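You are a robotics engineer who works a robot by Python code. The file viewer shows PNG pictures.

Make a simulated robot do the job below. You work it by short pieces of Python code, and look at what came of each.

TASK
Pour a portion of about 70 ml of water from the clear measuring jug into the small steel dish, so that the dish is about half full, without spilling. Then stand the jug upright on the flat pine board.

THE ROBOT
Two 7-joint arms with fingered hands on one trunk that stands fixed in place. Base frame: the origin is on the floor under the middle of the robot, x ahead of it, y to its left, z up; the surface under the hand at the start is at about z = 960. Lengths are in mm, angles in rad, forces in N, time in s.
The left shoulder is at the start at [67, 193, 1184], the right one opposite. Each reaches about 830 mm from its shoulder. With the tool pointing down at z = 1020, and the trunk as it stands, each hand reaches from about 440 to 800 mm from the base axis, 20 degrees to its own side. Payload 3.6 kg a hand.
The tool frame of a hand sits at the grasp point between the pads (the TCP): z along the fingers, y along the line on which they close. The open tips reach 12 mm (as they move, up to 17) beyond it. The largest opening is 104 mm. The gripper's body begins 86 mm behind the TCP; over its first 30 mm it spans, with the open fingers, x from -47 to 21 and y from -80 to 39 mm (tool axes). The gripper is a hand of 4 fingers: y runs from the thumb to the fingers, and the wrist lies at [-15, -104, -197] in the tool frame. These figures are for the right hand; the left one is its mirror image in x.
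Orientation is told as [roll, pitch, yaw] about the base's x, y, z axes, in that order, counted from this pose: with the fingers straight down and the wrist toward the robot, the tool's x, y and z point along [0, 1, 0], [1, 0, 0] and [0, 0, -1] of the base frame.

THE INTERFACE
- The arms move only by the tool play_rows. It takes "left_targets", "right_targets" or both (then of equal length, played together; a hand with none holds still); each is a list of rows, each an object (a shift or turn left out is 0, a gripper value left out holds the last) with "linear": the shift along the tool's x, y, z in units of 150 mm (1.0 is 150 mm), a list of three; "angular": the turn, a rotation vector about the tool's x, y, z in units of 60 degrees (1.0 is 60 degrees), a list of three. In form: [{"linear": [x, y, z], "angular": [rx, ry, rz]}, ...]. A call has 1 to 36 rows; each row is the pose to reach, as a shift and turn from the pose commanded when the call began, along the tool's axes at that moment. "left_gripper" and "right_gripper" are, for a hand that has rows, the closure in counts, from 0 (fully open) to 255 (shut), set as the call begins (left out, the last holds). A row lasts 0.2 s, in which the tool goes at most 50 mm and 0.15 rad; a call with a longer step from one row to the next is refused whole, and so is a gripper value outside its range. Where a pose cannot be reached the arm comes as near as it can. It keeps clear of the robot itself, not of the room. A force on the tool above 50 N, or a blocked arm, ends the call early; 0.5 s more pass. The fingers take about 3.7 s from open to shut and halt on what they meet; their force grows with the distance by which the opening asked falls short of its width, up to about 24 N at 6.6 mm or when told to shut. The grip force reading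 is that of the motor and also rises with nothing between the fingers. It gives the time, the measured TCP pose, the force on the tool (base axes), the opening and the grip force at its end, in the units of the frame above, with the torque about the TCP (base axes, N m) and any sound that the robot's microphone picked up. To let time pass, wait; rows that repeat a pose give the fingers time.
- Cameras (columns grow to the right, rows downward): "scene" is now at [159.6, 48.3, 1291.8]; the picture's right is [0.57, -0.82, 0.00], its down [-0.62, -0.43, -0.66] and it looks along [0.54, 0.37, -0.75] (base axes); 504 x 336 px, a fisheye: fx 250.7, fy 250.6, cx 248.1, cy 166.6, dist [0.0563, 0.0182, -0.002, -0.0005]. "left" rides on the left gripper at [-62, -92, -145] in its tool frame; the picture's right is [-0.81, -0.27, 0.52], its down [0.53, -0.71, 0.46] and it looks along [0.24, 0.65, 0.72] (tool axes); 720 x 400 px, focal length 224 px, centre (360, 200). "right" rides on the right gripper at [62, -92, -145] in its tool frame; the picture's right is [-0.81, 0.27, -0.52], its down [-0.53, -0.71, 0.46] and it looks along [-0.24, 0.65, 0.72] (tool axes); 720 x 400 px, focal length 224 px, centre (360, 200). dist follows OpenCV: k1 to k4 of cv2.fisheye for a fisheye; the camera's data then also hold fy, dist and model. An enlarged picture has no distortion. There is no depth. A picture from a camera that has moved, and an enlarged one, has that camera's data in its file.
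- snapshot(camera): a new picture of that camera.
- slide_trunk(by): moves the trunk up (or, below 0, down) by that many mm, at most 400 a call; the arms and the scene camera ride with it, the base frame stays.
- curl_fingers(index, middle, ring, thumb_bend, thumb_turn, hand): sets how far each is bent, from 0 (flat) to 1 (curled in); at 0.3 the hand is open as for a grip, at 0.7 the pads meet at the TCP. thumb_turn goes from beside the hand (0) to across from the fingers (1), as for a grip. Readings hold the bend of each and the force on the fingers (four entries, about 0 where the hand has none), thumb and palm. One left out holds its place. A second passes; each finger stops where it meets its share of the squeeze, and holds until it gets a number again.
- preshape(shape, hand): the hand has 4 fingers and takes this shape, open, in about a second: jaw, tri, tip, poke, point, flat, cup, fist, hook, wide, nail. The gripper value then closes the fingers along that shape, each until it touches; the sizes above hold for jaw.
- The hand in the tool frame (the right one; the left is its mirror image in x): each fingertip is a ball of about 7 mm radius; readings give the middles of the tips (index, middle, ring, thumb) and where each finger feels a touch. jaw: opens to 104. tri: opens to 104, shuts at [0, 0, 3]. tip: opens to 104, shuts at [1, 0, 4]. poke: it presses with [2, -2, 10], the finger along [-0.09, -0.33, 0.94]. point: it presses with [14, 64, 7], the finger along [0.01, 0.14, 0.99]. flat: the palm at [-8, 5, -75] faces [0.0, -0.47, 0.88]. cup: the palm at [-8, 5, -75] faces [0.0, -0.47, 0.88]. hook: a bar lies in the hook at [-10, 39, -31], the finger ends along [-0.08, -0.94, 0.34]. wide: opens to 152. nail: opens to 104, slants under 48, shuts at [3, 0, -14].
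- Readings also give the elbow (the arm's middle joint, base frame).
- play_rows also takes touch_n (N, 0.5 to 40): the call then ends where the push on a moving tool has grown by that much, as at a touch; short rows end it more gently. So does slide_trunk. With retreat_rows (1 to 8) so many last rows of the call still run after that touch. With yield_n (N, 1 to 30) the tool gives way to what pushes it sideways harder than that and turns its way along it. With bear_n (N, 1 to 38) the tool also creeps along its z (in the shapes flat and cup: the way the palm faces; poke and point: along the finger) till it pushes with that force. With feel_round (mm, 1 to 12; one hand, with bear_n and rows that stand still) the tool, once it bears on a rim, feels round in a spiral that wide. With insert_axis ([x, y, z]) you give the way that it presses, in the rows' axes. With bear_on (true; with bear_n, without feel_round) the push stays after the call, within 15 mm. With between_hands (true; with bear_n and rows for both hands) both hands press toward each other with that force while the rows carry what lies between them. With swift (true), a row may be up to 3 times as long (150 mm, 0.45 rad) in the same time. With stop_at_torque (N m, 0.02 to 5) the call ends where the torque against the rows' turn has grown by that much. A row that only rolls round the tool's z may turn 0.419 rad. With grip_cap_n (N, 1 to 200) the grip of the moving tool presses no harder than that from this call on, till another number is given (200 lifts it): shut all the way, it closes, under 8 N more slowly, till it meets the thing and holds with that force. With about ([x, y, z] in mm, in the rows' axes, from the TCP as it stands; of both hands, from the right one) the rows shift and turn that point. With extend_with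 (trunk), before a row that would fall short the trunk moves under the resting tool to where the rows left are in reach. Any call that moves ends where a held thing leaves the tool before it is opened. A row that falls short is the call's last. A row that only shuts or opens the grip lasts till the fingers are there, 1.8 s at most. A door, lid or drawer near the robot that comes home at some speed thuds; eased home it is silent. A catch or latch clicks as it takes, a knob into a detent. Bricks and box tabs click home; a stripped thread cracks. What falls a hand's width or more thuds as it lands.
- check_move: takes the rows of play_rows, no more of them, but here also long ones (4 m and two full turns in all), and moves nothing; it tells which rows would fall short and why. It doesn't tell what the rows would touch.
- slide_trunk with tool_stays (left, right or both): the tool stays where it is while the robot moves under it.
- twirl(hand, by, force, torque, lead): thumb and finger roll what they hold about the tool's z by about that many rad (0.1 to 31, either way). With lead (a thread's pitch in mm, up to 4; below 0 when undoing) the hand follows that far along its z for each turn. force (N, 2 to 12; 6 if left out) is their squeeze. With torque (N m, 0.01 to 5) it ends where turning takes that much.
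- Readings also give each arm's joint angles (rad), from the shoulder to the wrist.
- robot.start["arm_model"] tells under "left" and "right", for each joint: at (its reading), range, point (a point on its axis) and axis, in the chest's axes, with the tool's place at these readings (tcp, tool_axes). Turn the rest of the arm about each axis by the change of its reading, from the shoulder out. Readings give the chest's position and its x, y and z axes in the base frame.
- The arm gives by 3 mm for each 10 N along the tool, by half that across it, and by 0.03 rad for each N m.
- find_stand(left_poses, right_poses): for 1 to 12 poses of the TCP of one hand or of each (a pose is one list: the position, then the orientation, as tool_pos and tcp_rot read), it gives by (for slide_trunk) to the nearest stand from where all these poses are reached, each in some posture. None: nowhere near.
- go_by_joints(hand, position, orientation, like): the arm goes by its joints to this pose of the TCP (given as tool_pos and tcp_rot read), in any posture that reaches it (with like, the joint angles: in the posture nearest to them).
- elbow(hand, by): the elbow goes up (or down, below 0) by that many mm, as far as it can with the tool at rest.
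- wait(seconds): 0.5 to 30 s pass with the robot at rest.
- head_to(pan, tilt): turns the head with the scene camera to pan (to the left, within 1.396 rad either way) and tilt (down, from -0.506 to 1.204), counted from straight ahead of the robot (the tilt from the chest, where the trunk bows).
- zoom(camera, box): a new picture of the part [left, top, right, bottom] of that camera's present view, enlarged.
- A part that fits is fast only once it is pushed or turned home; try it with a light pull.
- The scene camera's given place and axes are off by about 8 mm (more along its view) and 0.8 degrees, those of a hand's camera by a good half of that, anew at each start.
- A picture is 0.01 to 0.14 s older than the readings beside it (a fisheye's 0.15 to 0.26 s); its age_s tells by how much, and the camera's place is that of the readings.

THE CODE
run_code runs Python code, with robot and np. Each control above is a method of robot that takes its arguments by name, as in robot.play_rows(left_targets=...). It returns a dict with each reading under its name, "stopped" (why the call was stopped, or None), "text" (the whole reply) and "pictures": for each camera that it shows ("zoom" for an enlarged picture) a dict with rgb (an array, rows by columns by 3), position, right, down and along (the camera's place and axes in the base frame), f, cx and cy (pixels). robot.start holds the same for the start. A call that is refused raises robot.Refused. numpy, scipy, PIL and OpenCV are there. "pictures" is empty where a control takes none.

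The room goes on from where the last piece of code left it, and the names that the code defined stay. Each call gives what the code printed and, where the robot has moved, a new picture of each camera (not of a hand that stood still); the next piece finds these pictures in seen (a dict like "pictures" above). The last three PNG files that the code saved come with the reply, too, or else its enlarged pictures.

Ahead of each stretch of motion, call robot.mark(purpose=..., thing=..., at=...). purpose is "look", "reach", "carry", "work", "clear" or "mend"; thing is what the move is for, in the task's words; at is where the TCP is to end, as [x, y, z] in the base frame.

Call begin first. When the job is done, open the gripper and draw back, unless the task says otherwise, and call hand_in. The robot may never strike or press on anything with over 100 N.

Request:
begin()

```text
The code runs in /workdir/runs/start0.
time: 0.0
left_tool_pos: [485.0, 353.8, 1258.7]
left_tcp_rot: [-0.001, 0.002, 0.0]
left_force: [-0.5, -0.8, 0.4]
left_torque: [-0.02, 0.02, -0.01]
left_finger_gap: 103.8
left_grip_force: 0.0
left_shape: jaw
left_bend: [0.3, 0.3, 0.3, 0.3, 0.97]
left_finger forces: [0.0, 0.0, 0.0, 0.0, 0.0, 0.0]
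left_fingertips: [[-6.3, 58.3, 2.8], [12.0, 59.5, 3.6], [28.4, 60.2, 0.1], [-0.2, -59.5, 1.7]]
left_joint angles: [2.059, 1.009, -0.585, 1.646, 1.257, -2.011, 0.407]
left_elbow: [247.9, 448.5, 1214.5]
right_tool_pos: [478.0, -77.3, 1293.2]
right_tcp_rot: [0.0, 0.0, 0.0]
right_force: [-0.4, 0.4, -0.2]
right_torque: [0.0, 0.0, -0.02]
right_finger_gap: 103.5
right_grip_force: 0.0
right_shape: jaw
right_bend: [0.3, 0.3, 0.3, 0.3, 0.97]
right_finger forces: [0.1, 0.1, 0.0, 0.0, 0.1, 0.0]
right_fingertips: [[6.4, 57.6, 3.3], [-10.7, 59.4, 3.7], [-28.4, 59.3, 0.0], [-0.5, -58.6, 2.6]]
right_joint angles: [2.494, 0.503, -1.117, 1.679, -1.71, 1.943, -2.032]
right_elbow: [317.6, -322.2, 1321.3]
trunk travel left (down, up): [-416.0, 120.0]
chest position: [49.9, 0.7, 1193.1]
chest axes: [[0.8923, -0.0004, -0.4514], [0.0004, 1.0, 0.0], [0.4514, -0.0002, 0.8923]]
head pan, tilt: [0.607, 0.855]
at 0 s; pictures: scene, right, left
```

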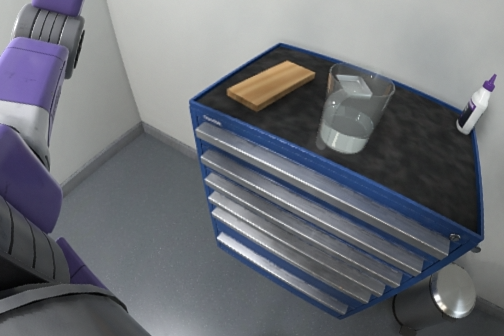

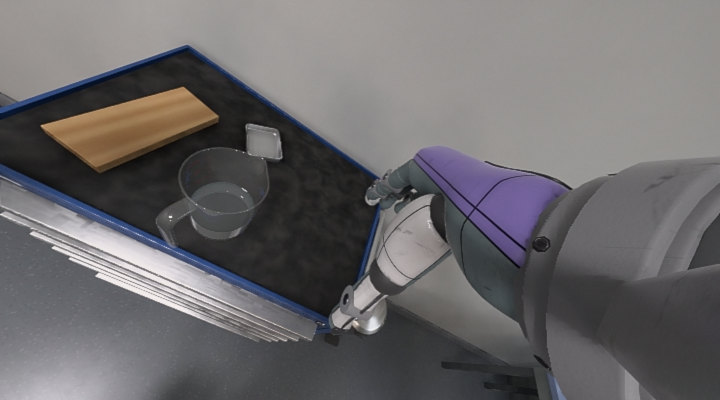

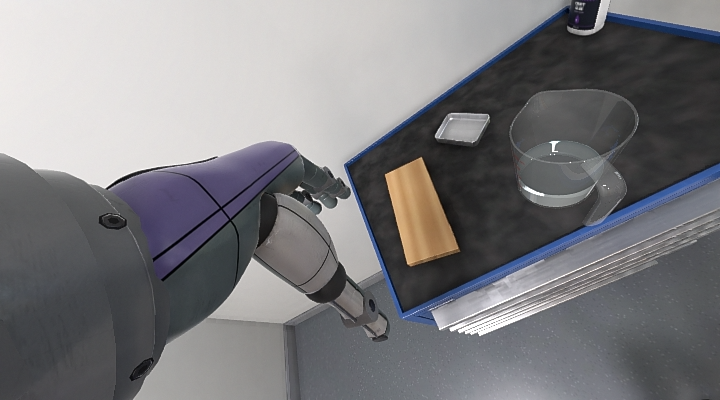

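```python
import json
print(robot.start.keys())
for k,v in robot.start['pictures'].items():
    print(k,{a:b for a,b in v.items() if a!='rgb'})
print(json.dumps(robot.start['arm_model'],default=str))
from PIL import Image
Z={}
Z['s1']=robot.zoom(camera='scene',box=[300,50,410,165])['pictures']['zoom']
Z['r1']=robot.zoom(camera='right',box=[140,110,300,260])['pictures']['zoom']
Z['l1']=robot.zoom(camera='left',box=[490,75,660,240])['pictures']['zoom']
for k,v in Z.items():
    print(k,v['rgb'].shape,{a:b for a,b in v.items() if a!='rgb'})
```

```text
dict_keys(['stopped', 'text', 'time', 'left_tool_pos', 'left_tcp_rot', 'left_force', 'left_torque', 'left_finger_gap', 'left_grip_force', 'left_shape', 'left_bend', 'left_finger forces', 'left_fingertips', 'left_joint angles', 'left_elbow', 'right_tool_pos', 'right_tcp_rot', 'right_force', 'right_torque', 'right_finger_gap', 'right_grip_force', 'right_shape', 'right_bend', 'right_finger forces', 'right_fingertips', 'right_joint angles', 'right_elbow', 'trunk travel left (down, up)', 'chest position', 'chest axes', 'head pan, tilt', 'pictures', 'arm_model'])
scene {'position': array([ 159.6,   48.3, 1291.8]), 'right': array([ 0.5699, -0.8217,  0.    ]), 'down': array([-0.6198, -0.4298, -0.6566]), 'along': array([ 0.5396,  0.3742, -0.7542]), 'f': 250.7, 'cx': 248.1, 'cy': 166.6, 'fy': 250.6, 'dist': array([ 0.0563,  0.0182, -0.002 , -0.0005]), 'model': 'fisheye', 'age_s': 0.177}
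right {'position': array([ 387.4,  -13.4, 1436.9]), 'right': array([ 0.2743, -0.8116,  0.5159]), 'down': array([-0.7122, -0.5319, -0.458 ]), 'along': array([ 0.6461, -0.2419, -0.7239]), 'f': 224.0, 'cx': 360.0, 'cy': 200.0, 'age_s': 0.113}
left {'position': array([ 392.8,  292.6, 1402.9]), 'right': array([-0.2759, -0.8101, -0.5173]), 'down': array([-0.7137,  0.5332, -0.4543]), 'along': array([ 0.6439,  0.2438, -0.7253]), 'f': 224.0, 'cx': 360.0, 'cy': 200.0, 'age_s': 0.106}
{"left": {"at": [2.05984, 1.00897, -0.58538, 1.64602, 1.25646, -2.0101, 0.40596], "range": [[-1.15192, 2.96706], [-0.40143, 2.56563], [-2.56563, 2.56563], [0.03491, 2.51327], [-2.86234, 2.86234], [-2.00713, 2.00713], [-3.00197, 3.00197]], "point": [[20.0, 124.6, 0.0], [20.0, 192.6, 0.0], [64.0, 271.8, 23.4], [167.3, 448.1, 105.9], [179.7, 439.1, 201.4], [177.0, 369.2, 384.3], [226.3, 369.2, 360.0]], "axis": [[0.0, -1.0, 0.0], [-0.4698, 0.0, 0.8828], [-0.4703, -0.8463, -0.2503], [0.8823, -0.444, -0.1564], [0.0142, 0.3571, -0.934], [-0.1746, -0.9188, -0.3539], [-0.8971, 0.0003, 0.4418]], "slides": [false, false, false, false, false, false, false], "tcp": [359.1, 354.1, 255.3], "tool_axes": [[0.0001, 1.0, -0.0004], [0.8927, 0.0, 0.4506], [0.4506, -0.0004, -0.8927]]}, "right": {"at": [2.49338, 0.50335, -1.11666, 1.67848, -1.70972, 1.94325, -2.03121], "range": [[-1.15192, 2.96706], [-0.40143, 2.56563], [-2.56563, 2.56563], [0.03491, 2.51327], [-2.86234, 2.86234], [-2.00713, 2.00713], [-3.00197, 3.00197]], "point": [[20.0, -124.6, 0.0], [20.0, -192.6, 0.0], [69.5, -237.8, 65.4], [182.4, -320.2, 235.7], [184.2, -254.8, 306.8], [155.9, -91.4, 411.0], [205.3, -91.4, 386.8]], "axis": [[0.0, -1.0, 0.0], [0.7972, 0.0, -0.6037], [0.5288, -0.4824, 0.6983], [-0.8441, -0.3843, 0.3738], [-0.1443, 0.8344, 0.5319], [-0.3944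, 0.4445, -0.8043], [0.8978, -0.0002, -0.4404]], "slides": [false, false, false, false, false, false, false], "tcp": [338.3, -76.4, 282.3], "tool_axes": [[0.0002, 1.0, 0.0001], [0.892, -0.0003, 0.452], [0.452, 0.0, -0.892]]}}
s1 (504, 504, 3) {'position': array([ 159.6,   48.3, 1291.8]), 'right': array([ 0.5699, -0.8217,  0.    ]), 'down': array([-0.6198, -0.4298, -0.6566]), 'along': array([ 0.5396,  0.3742, -0.7542]), 'f': 882.3, 'cx': -185.1, 'cy': 502.7, 'age_s': 0.177}
r1 (400, 720, 3) {'position': array([ 387.4,  -13.4, 1436.9]), 'right': array([ 0.2743, -0.8116,  0.5159]), 'down': array([-0.7122, -0.5319, -0.458 ]), 'along': array([ 0.6461, -0.2419, -0.7239]), 'f': 597.3, 'cx': 733.3, 'cy': 240.0, 'age_s': 0.113}
l1 (400, 720, 3) {'position': array([ 392.8,  292.6, 1402.9]), 'right': array([-0.2759, -0.8101, -0.5173]), 'down': array([-0.7137,  0.5332, -0.4543]), 'along': array([ 0.6439,  0.2438, -0.7253]), 'f': 543.0, 'cx': -152.7, 'cy': 303.0, 'age_s': 0.106}
at 0 s; pictures: 002_zoom.png, 003_zoom.png, 004_zoom.png
```

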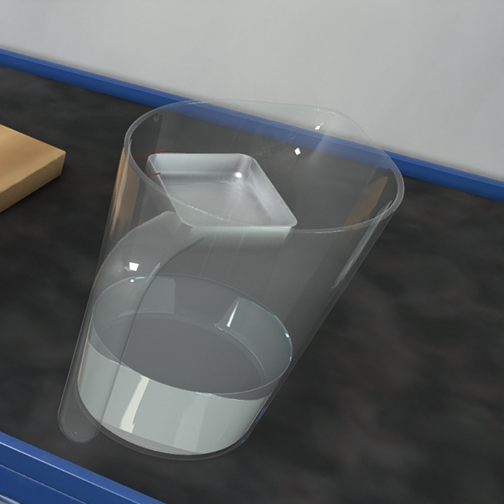

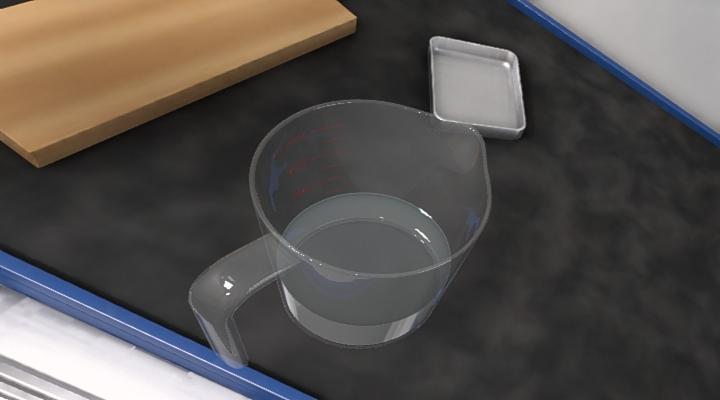

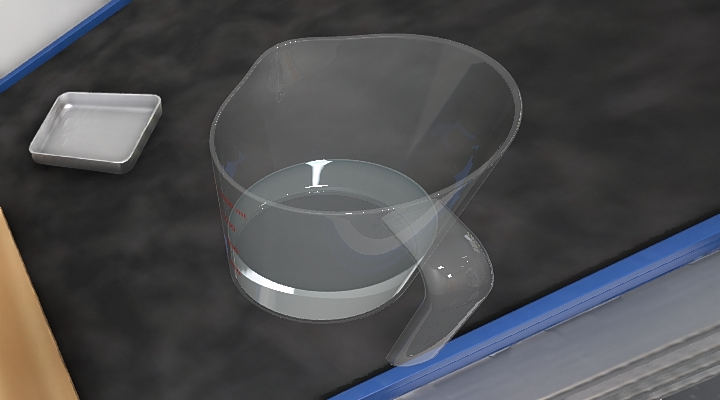

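```python
import cv2
def ray(p,u,v):
    if p.get('model')=='fisheye':
        K=np.array([[p['f'],0,p['cx']],[0,p['fy'],p['cy']],[0,0,1.]])
        xy=cv2.fisheye.undistortPoints(np.array([[[u,v]]],float),K,np.array(p['dist'],float))[0,0]
    else:
        xy=[(u-p['cx'])/p['f'],(v-p['cy'])/p['f']]
    d=xy[0]*np.array(p['right'])+xy[1]*np.array(p['down'])+np.array(p['along'])
    return np.array(p['position'],float),d/np.linalg.norm(d)
def proj(p,X):
    X=np.atleast_2d(np.array(X,float))-np.array(p['position'])
    c=np.stack([X@np.array(p['right']),X@np.array(p['down']),X@np.array(p['along'])],1)
    if p.get('model')=='fisheye':
        K=np.array([[p['f'],0,p['cx']],[0,p['fy'],p['cy']],[0,0,1.]])
        return cv2.fisheye.distortPoints((c[:,:2]/c[:,2:])[None],K,np.array(p['dist'],float))[0]
    return np.stack([p['cx']+p['f']*c[:,0]/c[:,2],p['cy']+p['f']*c[:,1]/c[:,2]],1)
def onz(p,u,v,z):
    o,d=ray(p,u,v); return o+d*(z-o[2])/d[2]
def tri(*obs):
    A=np.zeros((3,3));b=np.zeros(3);R=[]
    for p,u,v in obs:
        o,d=ray(p,u,v);M=np.eye(3)-np.outer(d,d);A+=M;b+=M@o;R.append((o,M))
    X=np.linalg.solve(A,b)
    return X,[round(float(np.linalg.norm(M@(X-o))),1) for o,M in R]
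np.set_printoptions(precision=3,suppress=True,linewidth=160)
Z['ld']=robot.zoom(camera='left',box=[410,98,520,159])['pictures']['zoom']
Z['rd']=robot.zoom(camera='right',box=[210,112,320,173])['pictures']['zoom']
Z['sd']=robot.zoom(camera='scene',box=[318,55,398,125])['pictures']['zoom']
```

```text
at 0 s; pictures: 005_zoom.png, 006_zoom.png, 007_zoom.png
```

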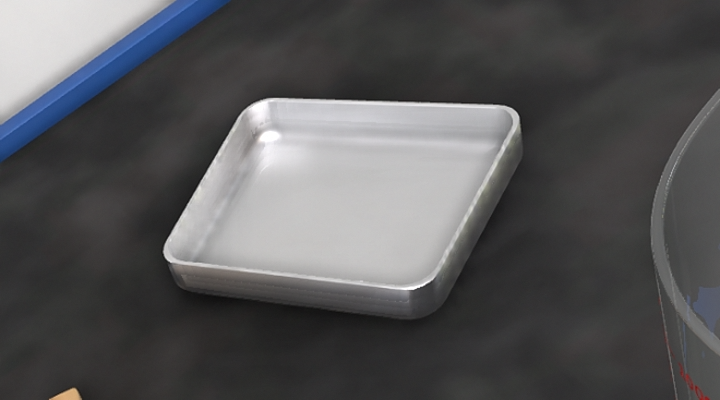

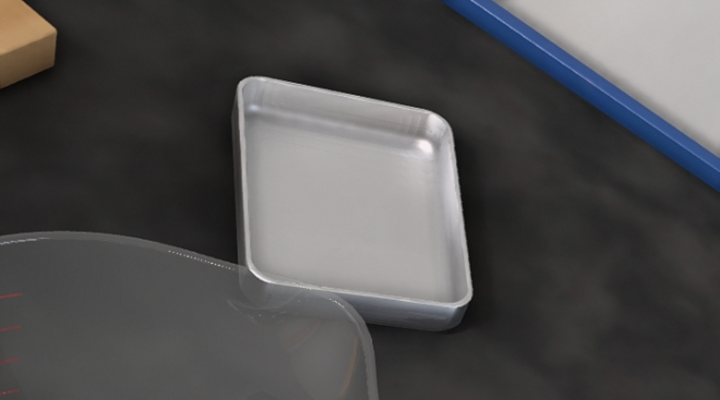

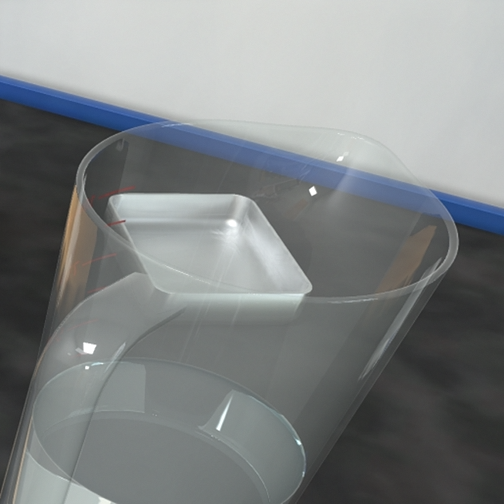

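```python
L=[(252,97.5),(530.5,105.8),(429.5,290.6),(157,260)]
R=[(236,72.3),(451,114),(474,308),(247,279.7)]
S=[(104,193),(247,194),(317,293),(161,293)]
for n,pts in (('ld',L),('rd',R),('sd',S)):
    print(n,[onz(Z[n],*q,980) for q in pts])
Z['lb']=robot.zoom(camera='left',box=[330,145,520,280])['pictures']['zoom']
Z['rb']=robot.zoom(camera='right',box=[30,75,230,186])['pictures']['zoom']
Z['sb']=robot.zoom(camera='scene',box=[215,40,330,135])['pictures']['zoom']
```

```text
ld [array([849.218, 133.228, 980.   ]), array([767.353,  77.324, 980.   ]), array([723.824, 142.068, 980.   ]), array([805.601, 198.017, 980.   ])]
rd [array([801.626, 181.633, 980.   ]), array([847.388, 117.586, 980.   ]), array([767.701,  62.806, 980.   ]), array([722.592, 126.518, 980.   ])]
sd [array([790.187, 198.487, 980.   ]), array([831.828, 136.587, 980.   ]), array([755.552,  80.67 , 980.   ]), array([713.592, 141.169, 980.   ])]
at 0 s; pictures: 008_zoom.png, 009_zoom.png, 010_zoom.png
```

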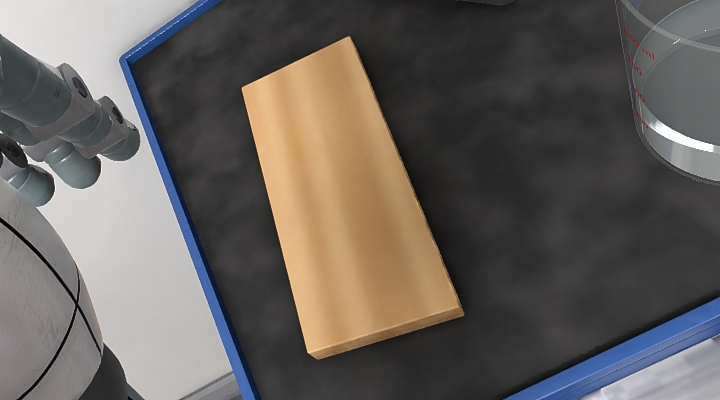

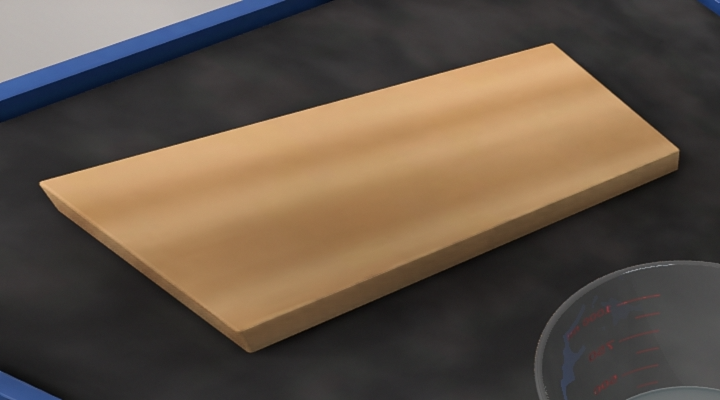

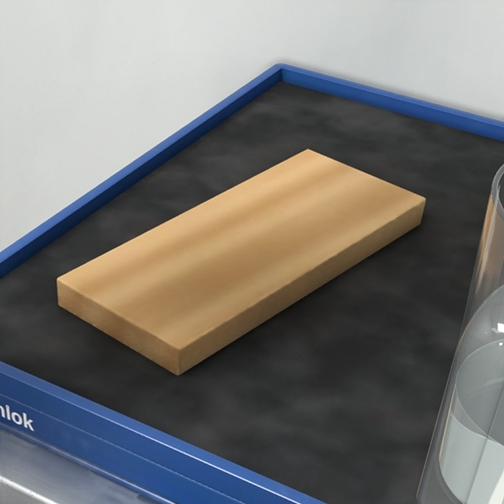

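```python
from scipy.optimize import least_squares
from scipy.spatial.transform import Rotation as Rot
obs={
'bFL':[('lb',242,88),('rb',553,43),('sb',309,149)],
'bFR':[('lb',350,36),('rb',679,150),('sb',426,198)],
'bNR':[('lb',460,306),('rb',239,331),('sb',179,349)],
'bNL':[('lb',307,353),('rb',40,183),('sb',57,278)],
'bNRb':[('lb',464,315),('rb',250,352),('sb',179,376)],
'bNLb':[('lb',317,360),('rb',58,208),('sb',58,305)],
'bFRb':[('rb',678,169),('sb',422,222)],
'd0':[('ld',*L[0]),('rd',*R[1]),('sd',*S[1])],
'd1':[('ld',*L[1]),('rd',*R[2]),('sd',*S[2])],
'd2':[('ld',*L[2]),('rd',*R[3]),('sd',*S[3])],
'd3':[('ld',*L[3]),('rd',*R[0]),('sd',*S[0])],
}
for k,o in obs.items():
    print(k,tri(*[(Z[n],u,v) for n,u,v in o]))
def corr(p,c):
    q=dict(p); M=np.stack([p['right'],p['down'],p['along']],1)
    M2=M@Rot.from_rotvec(c[3:]).as_matrix()
    q['position']=np.array(p['position'])+M@c[:3]; q['right'],q['down'],q['along']=M2.T
    return q
names=list(obs)
X0=np.array([tri(*[(Z[n],u,v) for n,u,v in obs[k]])[0] for k in names])
ci={'l':0,'r':1,'s':2}
sig=np.array([[3,3,4,.005,.005,.005],[3,3,4,.005,.005,.005],[5,5,8,.009,.009,.009]])
def res(x):
    C=x[:18].reshape(3,6)*sig; X=x[18:].reshape(-1,3); r=list(x[:18])
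    for k,Xk in zip(names,X):
        for n,u,v in obs[k]:
            r+=list((proj(corr(Z[n],C[ci[n[0]]]),Xk)[0]-[u,v])/(2.5 if n=='sd' else 1.2))
    P=dict(zip(names,X))
    for g in (['bFL','bFR','bNR','bNL'],['bNRb','bNLb','bFRb'],['d0','d1','d2','d3']):
        zs=np.array([P[k][2] for k in g]); r+=list((zs-zs.mean())/0.3)
    r.append((P['bNRb'][2]-960)/4)
    return np.array(r)
s=least_squares(res,np.r_[np.zeros(18),X0.ravel()])
C=s.x[:18].reshape(3,6)*sig; P=dict(zip(names,s.x[18:].reshape(-1,3)))
print(s.cost,C)
for k in P: print(k,P[k])
```

```text
bFL (array([809.73 , 348.164, 960.661]), [1.5, 7.1, 6.4])
bFR (array([788.066, 247.409, 963.11 ]), [1.3, 7.4, 7.5])
bNR (array([548.538, 290.909, 963.933]), [2.9, 6.7, 5.4])
bNL (array([568.497, 392.696, 961.636]), [3.5, 7.5, 5.4])
bNRb (array([548.8  , 291.431, 945.497]), [3.4, 6.6, 5.1])
bNLb (array([568.098, 392.847, 943.762]), [3.2, 6.9, 5.1])
bFRb (array([785.838, 246.112, 947.078]), [7.3, 7.3])
d0 (array([862.72 , 130.327, 965.786]), [2.4, 8.4, 10.2])
d1 (array([777.825,  72.755, 968.053]), [1.4, 7.9, 9.1])
d2 (array([733.768, 137.723, 966.877]), [0.4, 6.9, 7.1])
d3 (array([817.373, 196.282, 965.497]), [2.1, 7.8, 8.6])
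15.235040509032121 [[  3.584  -2.103   3.689  -0.      0.002  -0.007]
 [ -1.091  -2.77   -4.232   0.003  -0.008   0.006]
 [ -4.474   0.481 -12.637  -0.001   0.01    0.006]]
bFL [797.906 342.207 975.18 ]
bFR [779.225 244.571 975.181]
bNR [544.858 288.379 975.178]
bNL [563.003 386.717 975.185]
bNRb [544.638 288.654 957.774]
bNLb [562.641 387.05  957.808]
bFRb [779.571 244.153 957.861]
d0 [854.868 128.922 976.134]
d1 [773.07  72.52 976.23]
d2 [728.273 137.537 976.251]
d3 [809.472 194.197 976.253]
at 0 s; pictures: none, as the robot has not moved
```

```python
Z['lj']=robot.zoom(camera='left',box=[505,80,645,158])['pictures']['zoom']
Z['lh']=robot.zoom(camera='left',box=[505,150,645,228])['pictures']['zoom']
Z['rh']=robot.zoom(camera='right',box=[145,185,265,252])['pictures']['zoom']
```

```text
at 0 s; pictures: 011_zoom.png, 012_zoom.png, 013_zoom.png
```

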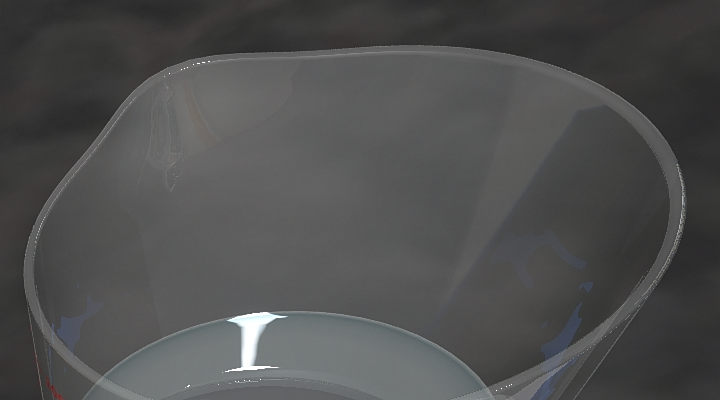

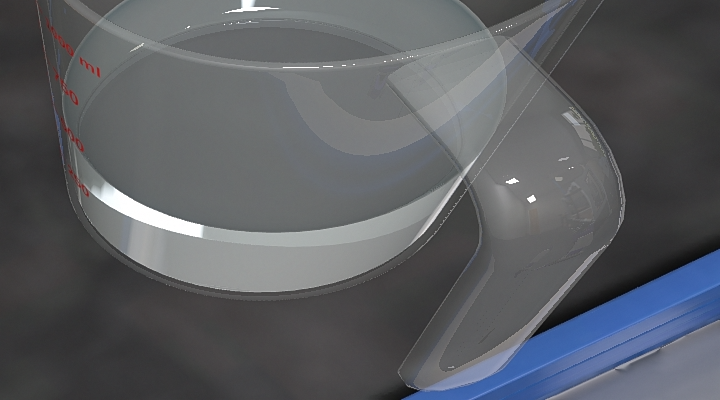

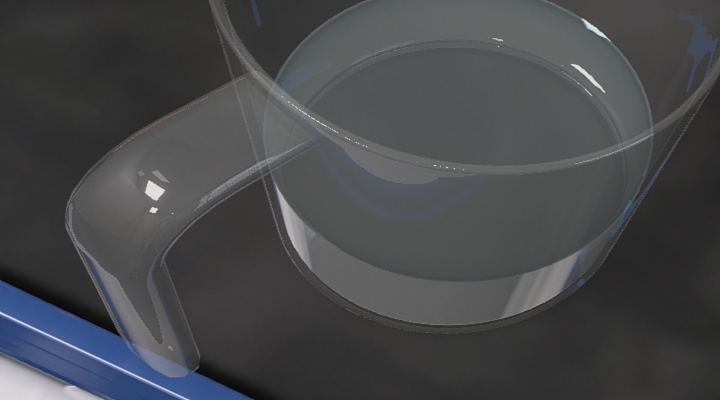

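```python
Z['rj']=robot.zoom(camera='right',box=[160,142,295,217])['pictures']['zoom']
Z['sh']=robot.zoom(camera='scene',box=[305,85,385,165])['pictures']['zoom']
Z['rm']=robot.zoom(camera='right',box=[170,148,230,188])['pictures']['zoom']
```

```text
at 0 s; pictures: 014_zoom.png, 015_zoom.png, 016_zoom.png
```

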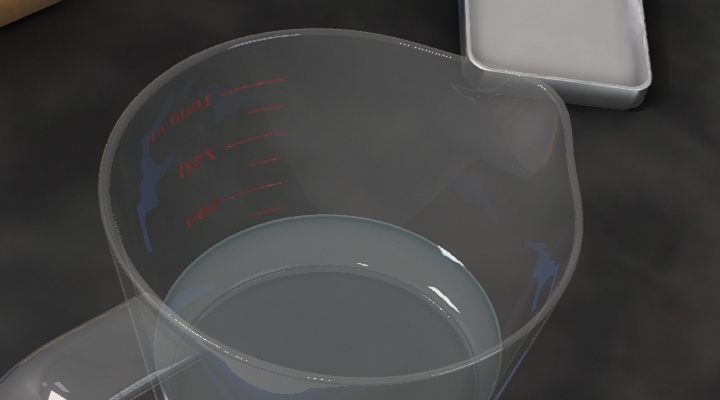

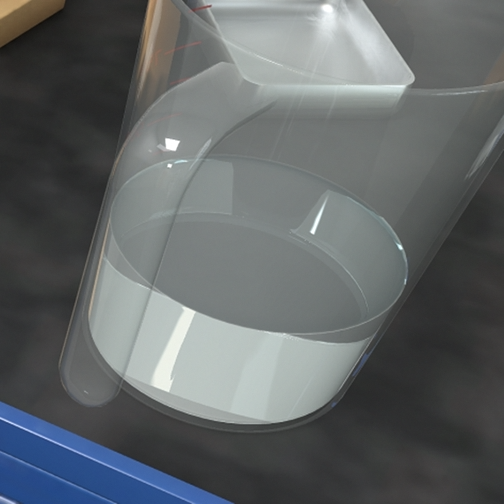

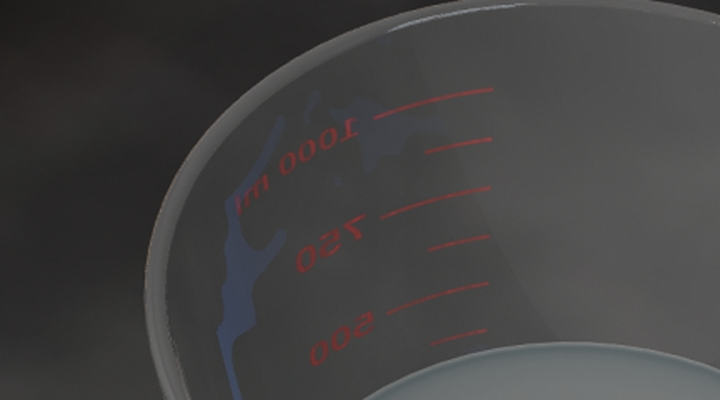

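```python
cir={
'rim':{'lj':[(24,275),(500,53),(560,68),(620,98),(660,133),(686,195),(678,245)],
       'rj':[(99,195),(110,137),(150,82),(210,45),(300,28),(582,225),(565,285)],
       'sd':[(76,185),(100,143),(150,124),(458,240),(440,208),(440,275)]},
'rimm':{'lh':[(300,67),(400,59),(200,58),(130,38),(500,31)],'rh':[(450,170),(550,162),(650,130),(350,140),(270,85),(225,25)],'sd':[(340,300),(400,292),(100,221)]},
'base':{'lh':[(260,301),(160,283),(100,243),(350,289),(410,255)],'rh':[(450,333),(350,311),(300,270),(550,313),(600,272)],'sh':[(260,433),(180,420),(330,412)]},
'wat':{'lh':[(270,232),(180,222),(100,180),(62,105),(400,211),(470,165),(507,80)],'lj':[(290,311),(160,343),(420,339)],'rh':[(465,281),(350,253),(280,190),(263,130),(600,237),(652,130)],'rj':[(325,214),(200,255),(440,247)],'sh':[(290,335),(190,308),(103,235),(150,165),(250,162),(350,205),(408,275),(360,326)]},
}
def res2(x):
    r=list(res(x[:-9])); C=x[:18].reshape(3,6)*sig
    cx,cy,zr,Rr,Rm,zb,Rb,zw,Rw=x[-9:]
    for k,(z,Rk) in dict(rim=(zr,Rr),rimm=(zr,Rm),base=(zb,Rb),wat=(zw,Rw)).items():
        for n,pts in cir[k].items():
            p=corr(Z[n],C[ci[n[0]]])
            for u,v in pts:
                X=onz(p,u,v,z); r.append((np.hypot(X[0]-cx,X[1]-cy)-Rk)/0.6)
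    r.append((zb-1-x[18:-9].reshape(-1,3)[4,2])/1.0)
    return np.array(r)
s2=least_squares(res2,np.r_[s.x,570,80,1100,68,66,958,55,995,55],loss='soft_l1')
C=s2.x[:18].reshape(3,6)*sig; P=dict(zip(names,s2.x[18:-9].reshape(-1,3)))
print(s2.cost,C,s2.x[-9:])
for k in P: print(k,P[k])
print(np.round(res2(s2.x),1))
```

```text
47.20606694689697 [[  5.635  -4.561   2.772  -0.002   0.002  -0.008]
 [ -2.189  -2.081  -4.811   0.004  -0.003   0.005]
 [ -4.39    1.609 -10.318   0.001   0.015   0.003]] [ 576.719   91.849 1102.844   59.55    58.903  960.429   50.868 1007.06    51.219]
bFL [796.358 339.407 977.006]
bFR [777.927 242.316 977.023]
bNR [544.17  285.503 976.982]
bNL [562.166 383.11  976.959]
bNRb [544.07  285.872 959.514]
bNLb [561.934 383.525 959.527]
bFRb [778.52  241.959 959.61 ]
d0 [852.886 127.285 978.607]
d1 [771.568  71.069 978.7  ]
d2 [726.807 135.697 978.716]
d3 [807.568 192.134 978.692]
[ 1.9 -1.5  0.7 -0.4  0.4 -1.7 -0.7 -0.7 -1.2  0.9 -0.7  1.  -0.9  0.3 -1.3  0.2  1.6  0.3 -0.1 -0.5  0.1  0.2 -0.6  0.1 -0.1  0.1  0.1 -0.2  0.1  0.5 -0.3
  0.2 -0.1  0.4  0.4 -0.3  0.9 -0.1 -0.1 -0.7 -0.   0.1  0.4  0.   0.3  0.2 -1.1 -1.  -0.1 -0.1  0.   0.6 -0.2 -0.8  0.6 -0.4 -0.7  1.  -0.1 -0.8 -1.2  0.1
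  1.3 -0.  -0.4 -0.2 -0.2  0.6  0.5  0.1  0.3  0.7  0.8 -0.4 -1.  -0.1  0.3  0.7  0.3 -0.6  0.7  0.2  0.   0.1 -0.  -0.1 -0.1 -0.1  0.2 -0.2  0.1  0.1  0.
 -0.1  0.3 -0.   0.1 -0.2 -0.   0.2  0.1 -0.2 -0.5 -0.2  0.5 -0.5 -0.  -0.1  0.1 -0.1  0.8  0.4 -2.3  0.5 -0.3  0.5 -0.3  0.3  0.5  2.1 -1.1 -0.4  1.2 -0.
 -0.5 -0.2  0.3 -1.6 -0.3 -0.  -1.4  0.4 -1.4 -0.3  0.  -0.5  2.3  1.2  0.3 -0.   0.4 -1.1  0.7  0.9  0.2  0.5  0.1  0.4  1.2 -1.4 -0.4 -0.4 -1.1 -0.1  0.3
  0.3 -0.5  0.4  0.6 -0.1 -0.8 -2.8  4.7  2.6 -3.7 -8.5  1.1 -0.1 -0.1]
at 0 s; pictures: none, as the robot has not moved
```

```python
def cz(n): return corr(Z[n],C[ci[n[0]]])
jc=s2.x[-9:-7].copy(); zr=s2.x[-7]
# rim outline near spout
for n,pts in dict(lj=[(30,238),(50,195),(90,148),(115,113),(135,89),(160,71),(185,60),(215,54),(260,52),(320,48),(400,45)],rj=[(350,31),(400,39),(450,53),(500,70),(525,75),(545,83),(560,98),(570,122),(574,160),(580,195)],sd=[(200,120),(260,124),(310,127),(340,129),(365,135),(385,147),(410,173)]).items():
    for u,v in pts:
        X=onz(cz(n),u,v,zr); d=X[:2]-jc
        print(n,u,v,round(np.degrees(np.arctan2(d[1],d[0])),1),round(np.hypot(*d),1))
# handle end
print(tri((cz('lh'),450,375),(cz('rh'),165,357),(cz('sh'),91,385)))
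print(tri((cz('lh'),452,55),(cz('rh'),288,103),(cz('sh'),250,80)))
print('root left',tri((cz('lh'),390,73),(cz('rh'),250,73),(cz('sh'),221,62)))
print('root right',tri((cz('lh'),510,38),(cz('rh'),322,137),(cz('sh'),277,98)))
```

```text
lj 30 238 42.8 59.6
lj 50 195 27.9 59.9
lj 90 148 11.0 60.8
lj 115 113 0.0 65.6
lj 135 89 -6.9 69.6
lj 160 71 -12.8 71.6
lj 185 60 -17.7 71.6
lj 215 54 -22.7 69.6
lj 260 52 -30.1 65.1
lj 320 48 -40.8 61.7
lj 400 45 -55.5 59.9
rj 350 31 38.0 58.6
rj 400 39 24.9 58.9
rj 450 53 11.3 60.2
rj 500 70 -2.2 63.9
rj 525 75 -7.5 68.1
rj 545 83 -12.3 70.7
rj 560 98 -17.9 70.5
rj 570 122 -25.4 67.4
rj 574 160 -37.6 61.5
rj 580 195 -50.0 59.7
sd 200 120 36.2 59.7
sd 260 124 15.9 59.9
sd 310 127 0.8 65.7
sd 340 129 -6.8 70.8
sd 365 135 -13.5 72.6
sd 385 147 -21.0 69.7
sd 410 173 -36.1 61.7
(array([485.698, 113.826, 993.589]), [1.7, 1.4, 1.7])
(array([ 522.384,  104.763, 1093.273]), [0.4, 0.5, 0.7])
root left (array([ 524.954,  115.164, 1093.87 ]), [1.1, 1.2, 1.3])
root right (array([ 519.616,   94.918, 1092.279]), [0.5, 0.6, 0.1])
at 0 s; pictures: none, as the robot has not moved
```

```python
psi=np.radians(-13.7)
eS=np.array([np.cos(psi),np.sin(psi),0]); eL=np.array([-np.sin(psi),np.cos(psi),0]); eZ=np.array([0,0,1.])
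J0=np.array([jc[0],jc[1],959.5]); RJ0=np.stack([eS,eL,eZ],1)
def onsym(p,u,v,off=0):
    o,d=ray(p,u,v); t=(off-(o-J0)@eL)/(d@eL); return RJ0.T@(o+t*d-J0)
H={'lh':[(390,73),(420,115),(455,160),(475,198),(481,235),(440,305),(399,372),(410,387),(450,391),(495,372),(560,298),(620,228),(624,195),(612,160),(585,115),(550,77),(510,38)],
'rh':[(250,73),(190,104),(130,138),(85,177),(66,210),(68,235),(100,298),(135,360),(170,377),(200,362),(180,305),(163,262),(175,240),(215,207),(270,170),(322,137)],
'sh':[(221,62),(180,85),(145,115),(122,150),(105,210),(85,285),(60,375),(65,397),(88,407),(112,400),(125,375),(150,290),(175,205),(195,163),(230,127),(277,98)]}
# swept ellipse: centre line = straight from root, quarter arc, straight down
def handle_pts(h,n=50,m=24):
    s0,z0,s1,z1,s2_,z2,rad,w,t=h
    A=np.array([s0,z0]);B=np.array([s1,z1]);D=np.array([s2_,z2])
    a=(A-B)/np.linalg.norm(A-B); b=(D-B)/np.linalg.norm(D-B)
    u=np.linspace(0,1,n)[:,None]
    P0=B+a*rad;P2=B+b*rad
    c=np.vstack([A+(P0-A)*u[:-1:3],(1-u)**2*P0+2*u*(1-u)*B+u**2*P2,P2+(D-P2)*u[1:]])
    T=np.gradient(c,axis=0);T/=np.linalg.norm(T,axis=1)[:,None];N=np.stack([-T[:,1],T[:,0]],1)
    return c,N
def hres(h):
    c,N=handle_pts(np.r_[-52,h]); w,t=h[-2:]
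    r=[]
    for n,pts in H.items():
        for u,v in pts:
            if (n,u) in [('lh',410),('lh',450),('rh',170),('sh',65),('sh',88),('sh',112)]: continue
            o,d=ray(cz(n),u,v); o=RJ0.T@(o-J0); d=RJ0.T@d
            S_=np.array([1,t/w,1]); o=o*S_; d=d*S_; d/=np.linalg.norm(d)
            c3=np.stack([c[:,0],0*c[:,0],c[:,1]],1)-o
            r.append(np.min(np.linalg.norm(c3-np.outer(c3@d,d),axis=1))-t)
    return np.array(r)
sh_=least_squares(hres,[134,-95,130,-93,34,30,11,7],loss='soft_l1')
print(sh_.x,np.round(hres(sh_.x),1))
c,N=handle_pts(np.r_[-52,sh_.x]); print(c[::6])
ims=[]
for n in ('l1','r1','s1'):
    im=Z[n]['rgb'].copy(); p=cz(n)
    th=np.linspace(0,2*np.pi,60)
    for z,Rk in ((zr,59.55),(960.4,50.9),(1007,51.2)):
        for q in proj(p,np.stack([jc[0]+Rk*np.cos(th),jc[1]+Rk*np.sin(th),0*th+z],1)): cv2.circle(im,tuple(np.round(q).astype(int)),1,(255,255,0),-1)
    w,t=sh_.x[-2:]
    for ck,Nk in list(zip(c,N))[::-1][::8]:
        X=np.stack([ck[0]+t*Nk[0]*np.cos(th),w*np.sin(th),ck[1]+t*Nk[1]*np.cos(th)],1)@RJ0.T+J0
        cv2.polylines(im,[np.round(proj(p,X)).astype(np.int32)],True,(0,255,0),1)
    Image.fromarray(im).save(f'ov_{n}.png')
```

```text
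[132.855 -99.505 135.284 -97.087  18.709  27.413  17.287   0.297] [ 0.1  0.1 -0.1  0.   0.   0.1  0.  -0.1 -0.1 -0.   0.  -0.1  0.  -0.1 -0.1  0.   0.1 -0.1  0.  -0.  -0.1 -0.1 -0.1  0.1  0.1 -0.1  0.1  0.   0.1 -0.1  0.
 -0.1  0.1 -0.1  0.  -0.1  0.1  0.2  0.1  0.   0.  -0.1 -0. ]
[[-52.    132.855]
 [-59.394 133.233]
 [-66.788 133.611]
 [-73.234 133.929]
 [-79.38  133.696]
 [-84.688 132.599]
 [-89.158 130.639]
 [-92.789 127.814]
 [-95.583 124.126]
 [-97.539 119.573]
 [-98.657 114.157]
 [-98.937 107.877]
 [-98.71   96.959]
 [-98.484  86.04 ]
 [-98.257  75.122]
 [-98.031  64.203]
 [-97.804  53.284]
 [-97.578  42.366]
 [-97.351  31.447]
 [-97.124  20.529]]
at 0 s; pictures: ov_l1.png, ov_r1.png, ov_s1.png
```

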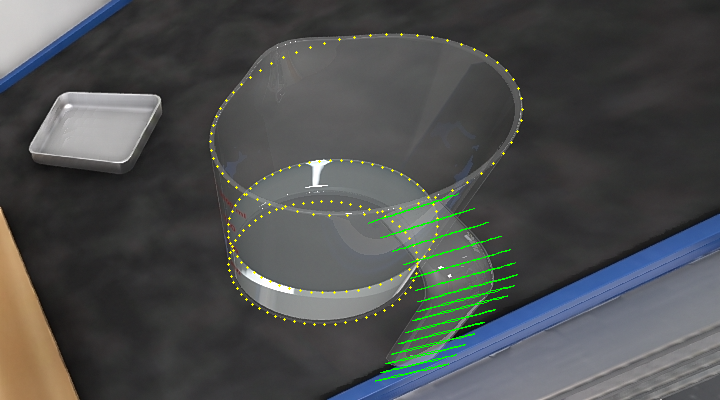

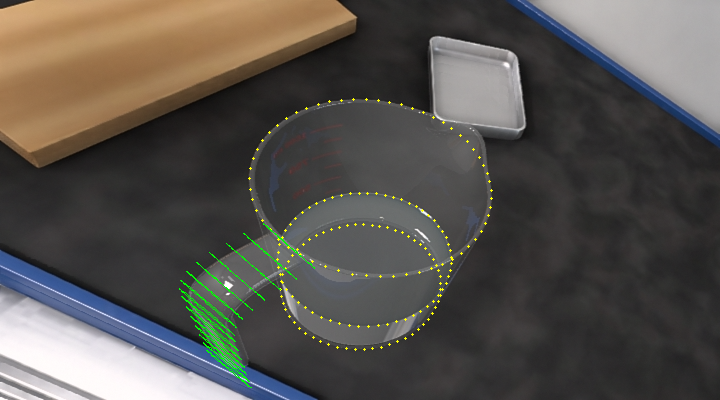

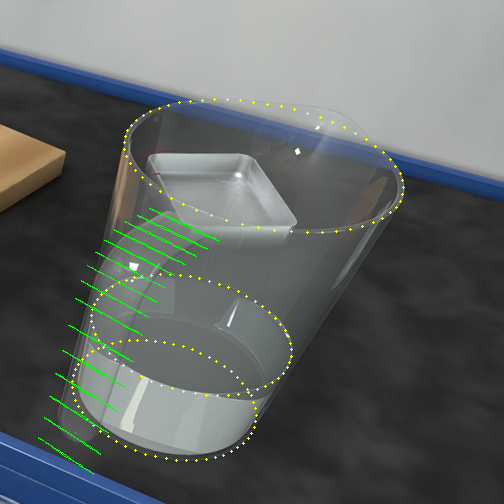

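```python
def hres2(h):
    hh=np.r_[h[:4],30,h[4:]]
    return hres(hh)/h[-1]*np.sqrt(h[-1]*h[-2])
sh_=least_squares(hres2,[130,-95,130,-93,30,11,7],loss='soft_l1',bounds=([120,-120,110,-120,15,7,4],[140,-80,140,-80,45,16,14]))
print(sh_.x,np.round(hres2(sh_.x),1))
hh=np.r_[-52,sh_.x[:4],30,sh_.x[4:]]
c,N=handle_pts(hh); print(c[::6])
for n in ('lh','rh','sh'):
    im=Z[n]['rgb'].copy(); p=cz(n)
    w,t=sh_.x[-2:]
    for ck,Nk in list(zip(c,N))[::-1][::12]:
        X=np.stack([ck[0]+t*Nk[0]*np.cos(th),w*np.sin(th),ck[1]+t*Nk[1]*np.cos(th)],1)@RJ0.T+J0
        cv2.polylines(im,[np.round(proj(p,X)).astype(np.int32)],True,(0,255,0),1)
    Image.fromarray(im).save(f'ov_{n}.png')
```

```text
[132.684 -97.479 133.072 -92.972  23.137  10.745   5.555] [-0.2  0.5  0.7  1.   1.4  1.5  0.7 -1.  -0.9 -0.4 -0.5 -0.7 -0.4 -0.3 -0.5 -0.   0.3  0.5  0.5  0.6  0.4  0.5  0.5 -0.9 -0.1  0.1  0.1  0.3  0.1 -0.1 -0.3
  0.2  0.4  0.5 -0.2 -0.2 -0.1  0.1 -0.5 -1.  -1.2 -1.1 -0.6]
[[-52.    132.684]
 [-60.207 132.754]
 [-68.415 132.824]
 [-75.277 132.873]
 [-80.46  132.455]
 [-84.919 131.339]
 [-88.654 129.523]
 [-91.665 127.008]
 [-93.952 123.794]
 [-95.515 119.88 ]
 [-96.354 115.268]
 [-96.468 109.957]
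 [-96.04  100.166]
 [-95.612  90.376]
 [-95.184  80.585]
 [-94.756  70.794]
 [-94.328  61.004]
 [-93.9    51.213]
 [-93.472  41.422]
 [-93.043  31.632]]
at 0 s; pictures: ov_lh.png, ov_rh.png, ov_sh.png
```

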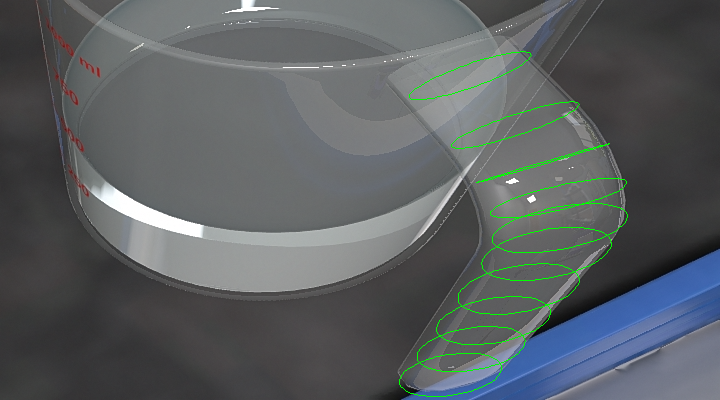

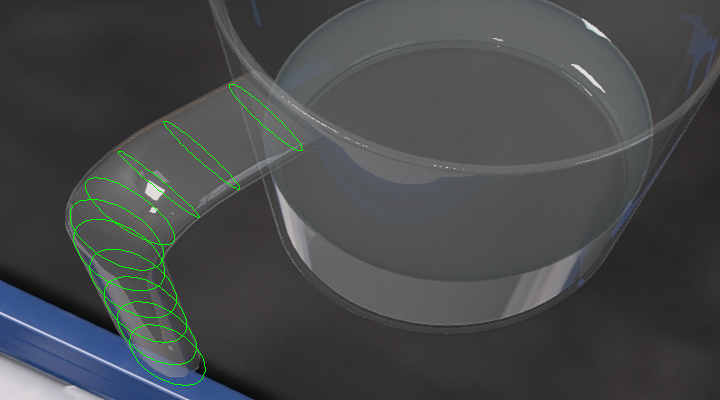

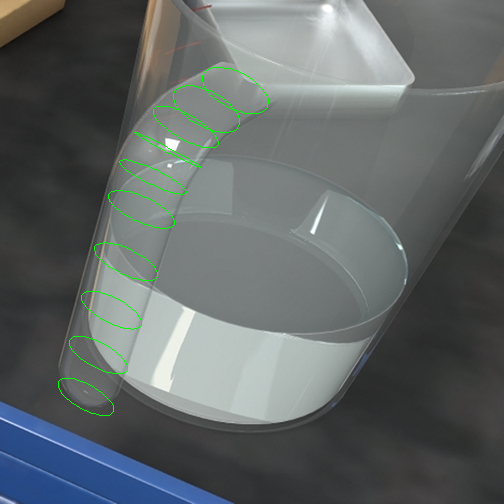

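```python
R0=np.array([[0,1,0],[1,0,0],[0,0,-1.]]).T
def rpy2R(r): return Rot.from_euler('xyz',r).as_matrix()@R0
def R2rpy(Rm): return Rot.from_matrix(Rm@R0.T).as_euler('xyz')
def rv(v): return Rot.from_rotvec(v).as_matrix()
AM=robot.start['arm_model']
chestp=np.array(robot.start['chest position']); chestR=np.array(robot.start['chest axes']).T
def fk(q,side='right',cp=None,cR=None):
    cp=chestp if cp is None else cp; cR=chestR if cR is None else cR
    m=AM[side]; Rm=np.eye(3); t=np.zeros(3); pts=[]
    for i in range(7):
        p=np.array(m['point'][i]); a=np.array(m['axis'][i]); a=a/np.linalg.norm(a)
        pts.append(cp+cR@(Rm@p+t))
        Ri=rv(a*(q[i]-m['at'][i])); t=t+Rm@(p-Ri@p); Rm=Rm@Ri
    return cp+cR@(Rm@np.array(m['tcp'])+t), cR@Rm@np.array(m['tool_axes']).T, np.array(pts)
q0=np.array(robot.start['right_joint angles'])
print(fk(q0))
lim=np.array(AM['right']['range'])
def ik(p,Rm,qi):
    def f(q):
        a,b,_=fk(q); return np.r_[(a-p),200*Rot.from_matrix(b@Rm.T).as_rotvec(),2*(q-qi)]
    r=least_squares(f,np.clip(qi,lim[:,0]+1e-3,lim[:,1]-1e-3),bounds=(lim[:,0],lim[:,1])); return r.x,np.linalg.norm(r.fun[:6])
# other things
S0=corr(robot.start['pictures']['scene'],C[2]);L0=corr(robot.start['pictures']['left'],C[0]);Rr0=corr(robot.start['pictures']['right'],C[1])
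print('bottle',onz(S0,465,130,960),onz(L0,585,27,960))
print('cabinet',[onz(S0,u,v,970) for u,v in [(190,100),(279,43),(482,237),(478,115)]])
# water volume vs tilt (jug frame: s to the spout, h up)
g=np.mgrid[-62:74:1.0,-60:60.1:1.0,3.5:143:1.0]
def inner(sx,ly,hz):
    r=np.hypot(sx,ly); a=np.arctan2(ly,sx)
    return r<48.0+(57.6-48.0)*hz/143+12*np.exp(-(a/0.31)**2)*np.clip((hz-113)/30,0,1)**1.5
m=inner(*g); V=np.stack([g[0][m],g[1][m],g[2][m]],1)
print('V0',(V[:,2]<47.5).sum()/1000,'full',len(V)/1000)
LIP=np.array([70.5,0,143.])
def vol_at(td):
    t=np.radians(td); up=np.array([-np.sin(t),0,np.cos(t)]); return ((V-LIP)@up<0).sum()/1000
print({td:round(vol_at(td)) for td in range(50,76,2)})
# graduation heights
for lab,(u,v) in {1000:(492,90),875:(492,140),750:(491,188),625:(490,237),500:(488,283),375:(487,331)}.items():
    o,d=ray(cz('rm'),u,v); ts=np.linspace(380,560,2000); X=(o+ts[:,None]*d-J0)@RJ0
    e=np.abs(np.hypot(X[:,0],X[:,1])-(50+9.6*X[:,2]/143))+1e3*(X[:,1]<0); k=e.argmin(); print(lab,X[k],(V[:,2]<X[k,2]).sum()/1000)
```

```text
(array([ 479.068,  -75.72 , 1292.415]), array([[-0.001,  1.   ,  0.002],
       [ 1.   ,  0.   , -0.001],
       [-0.001,  0.002, -1.   ]]), array([[  67.696, -123.908, 1184.072],
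       [  67.669, -191.908, 1184.072],
       [ 141.333, -237.112, 1220.137],
       [ 318.883, -319.516, 1321.248],
       [ 352.533, -254.067, 1383.853],
       [ 374.222,  -90.588, 1489.501],
       [ 407.422,  -90.61 , 1445.641]]))
bottle [ 845.98  -205.849  960.   ] [ 853.519 -199.635  960.   ]
cabinet [array([485.093, 435.705, 970.   ]), array([927.455, 438.593, 970.   ]), array([ 488.306, -231.324,  970.   ]), array([ 962.379, -256.248,  970.   ])]
V0 341.18 full 1238.746
{50: 463, 52: 415, 54: 367, 56: 322, 58: 278, 60: 237, 62: 199, 64: 163, 66: 130, 68: 100, 70: 74, 72: 51, 74: 31}
1000 [ 21.659  53.834 119.926] 1000.706
875 [ 21.48   53.005 106.884] 874.252
750 [21.126 52.195 93.837] 751.859
625 [20.753 51.33  79.841] 624.353
500 [20.225 50.542 66.099] 501.291
375 [19.83  49.626 50.927] 374.264
at 0 s; pictures: none, as the robot has not moved
```

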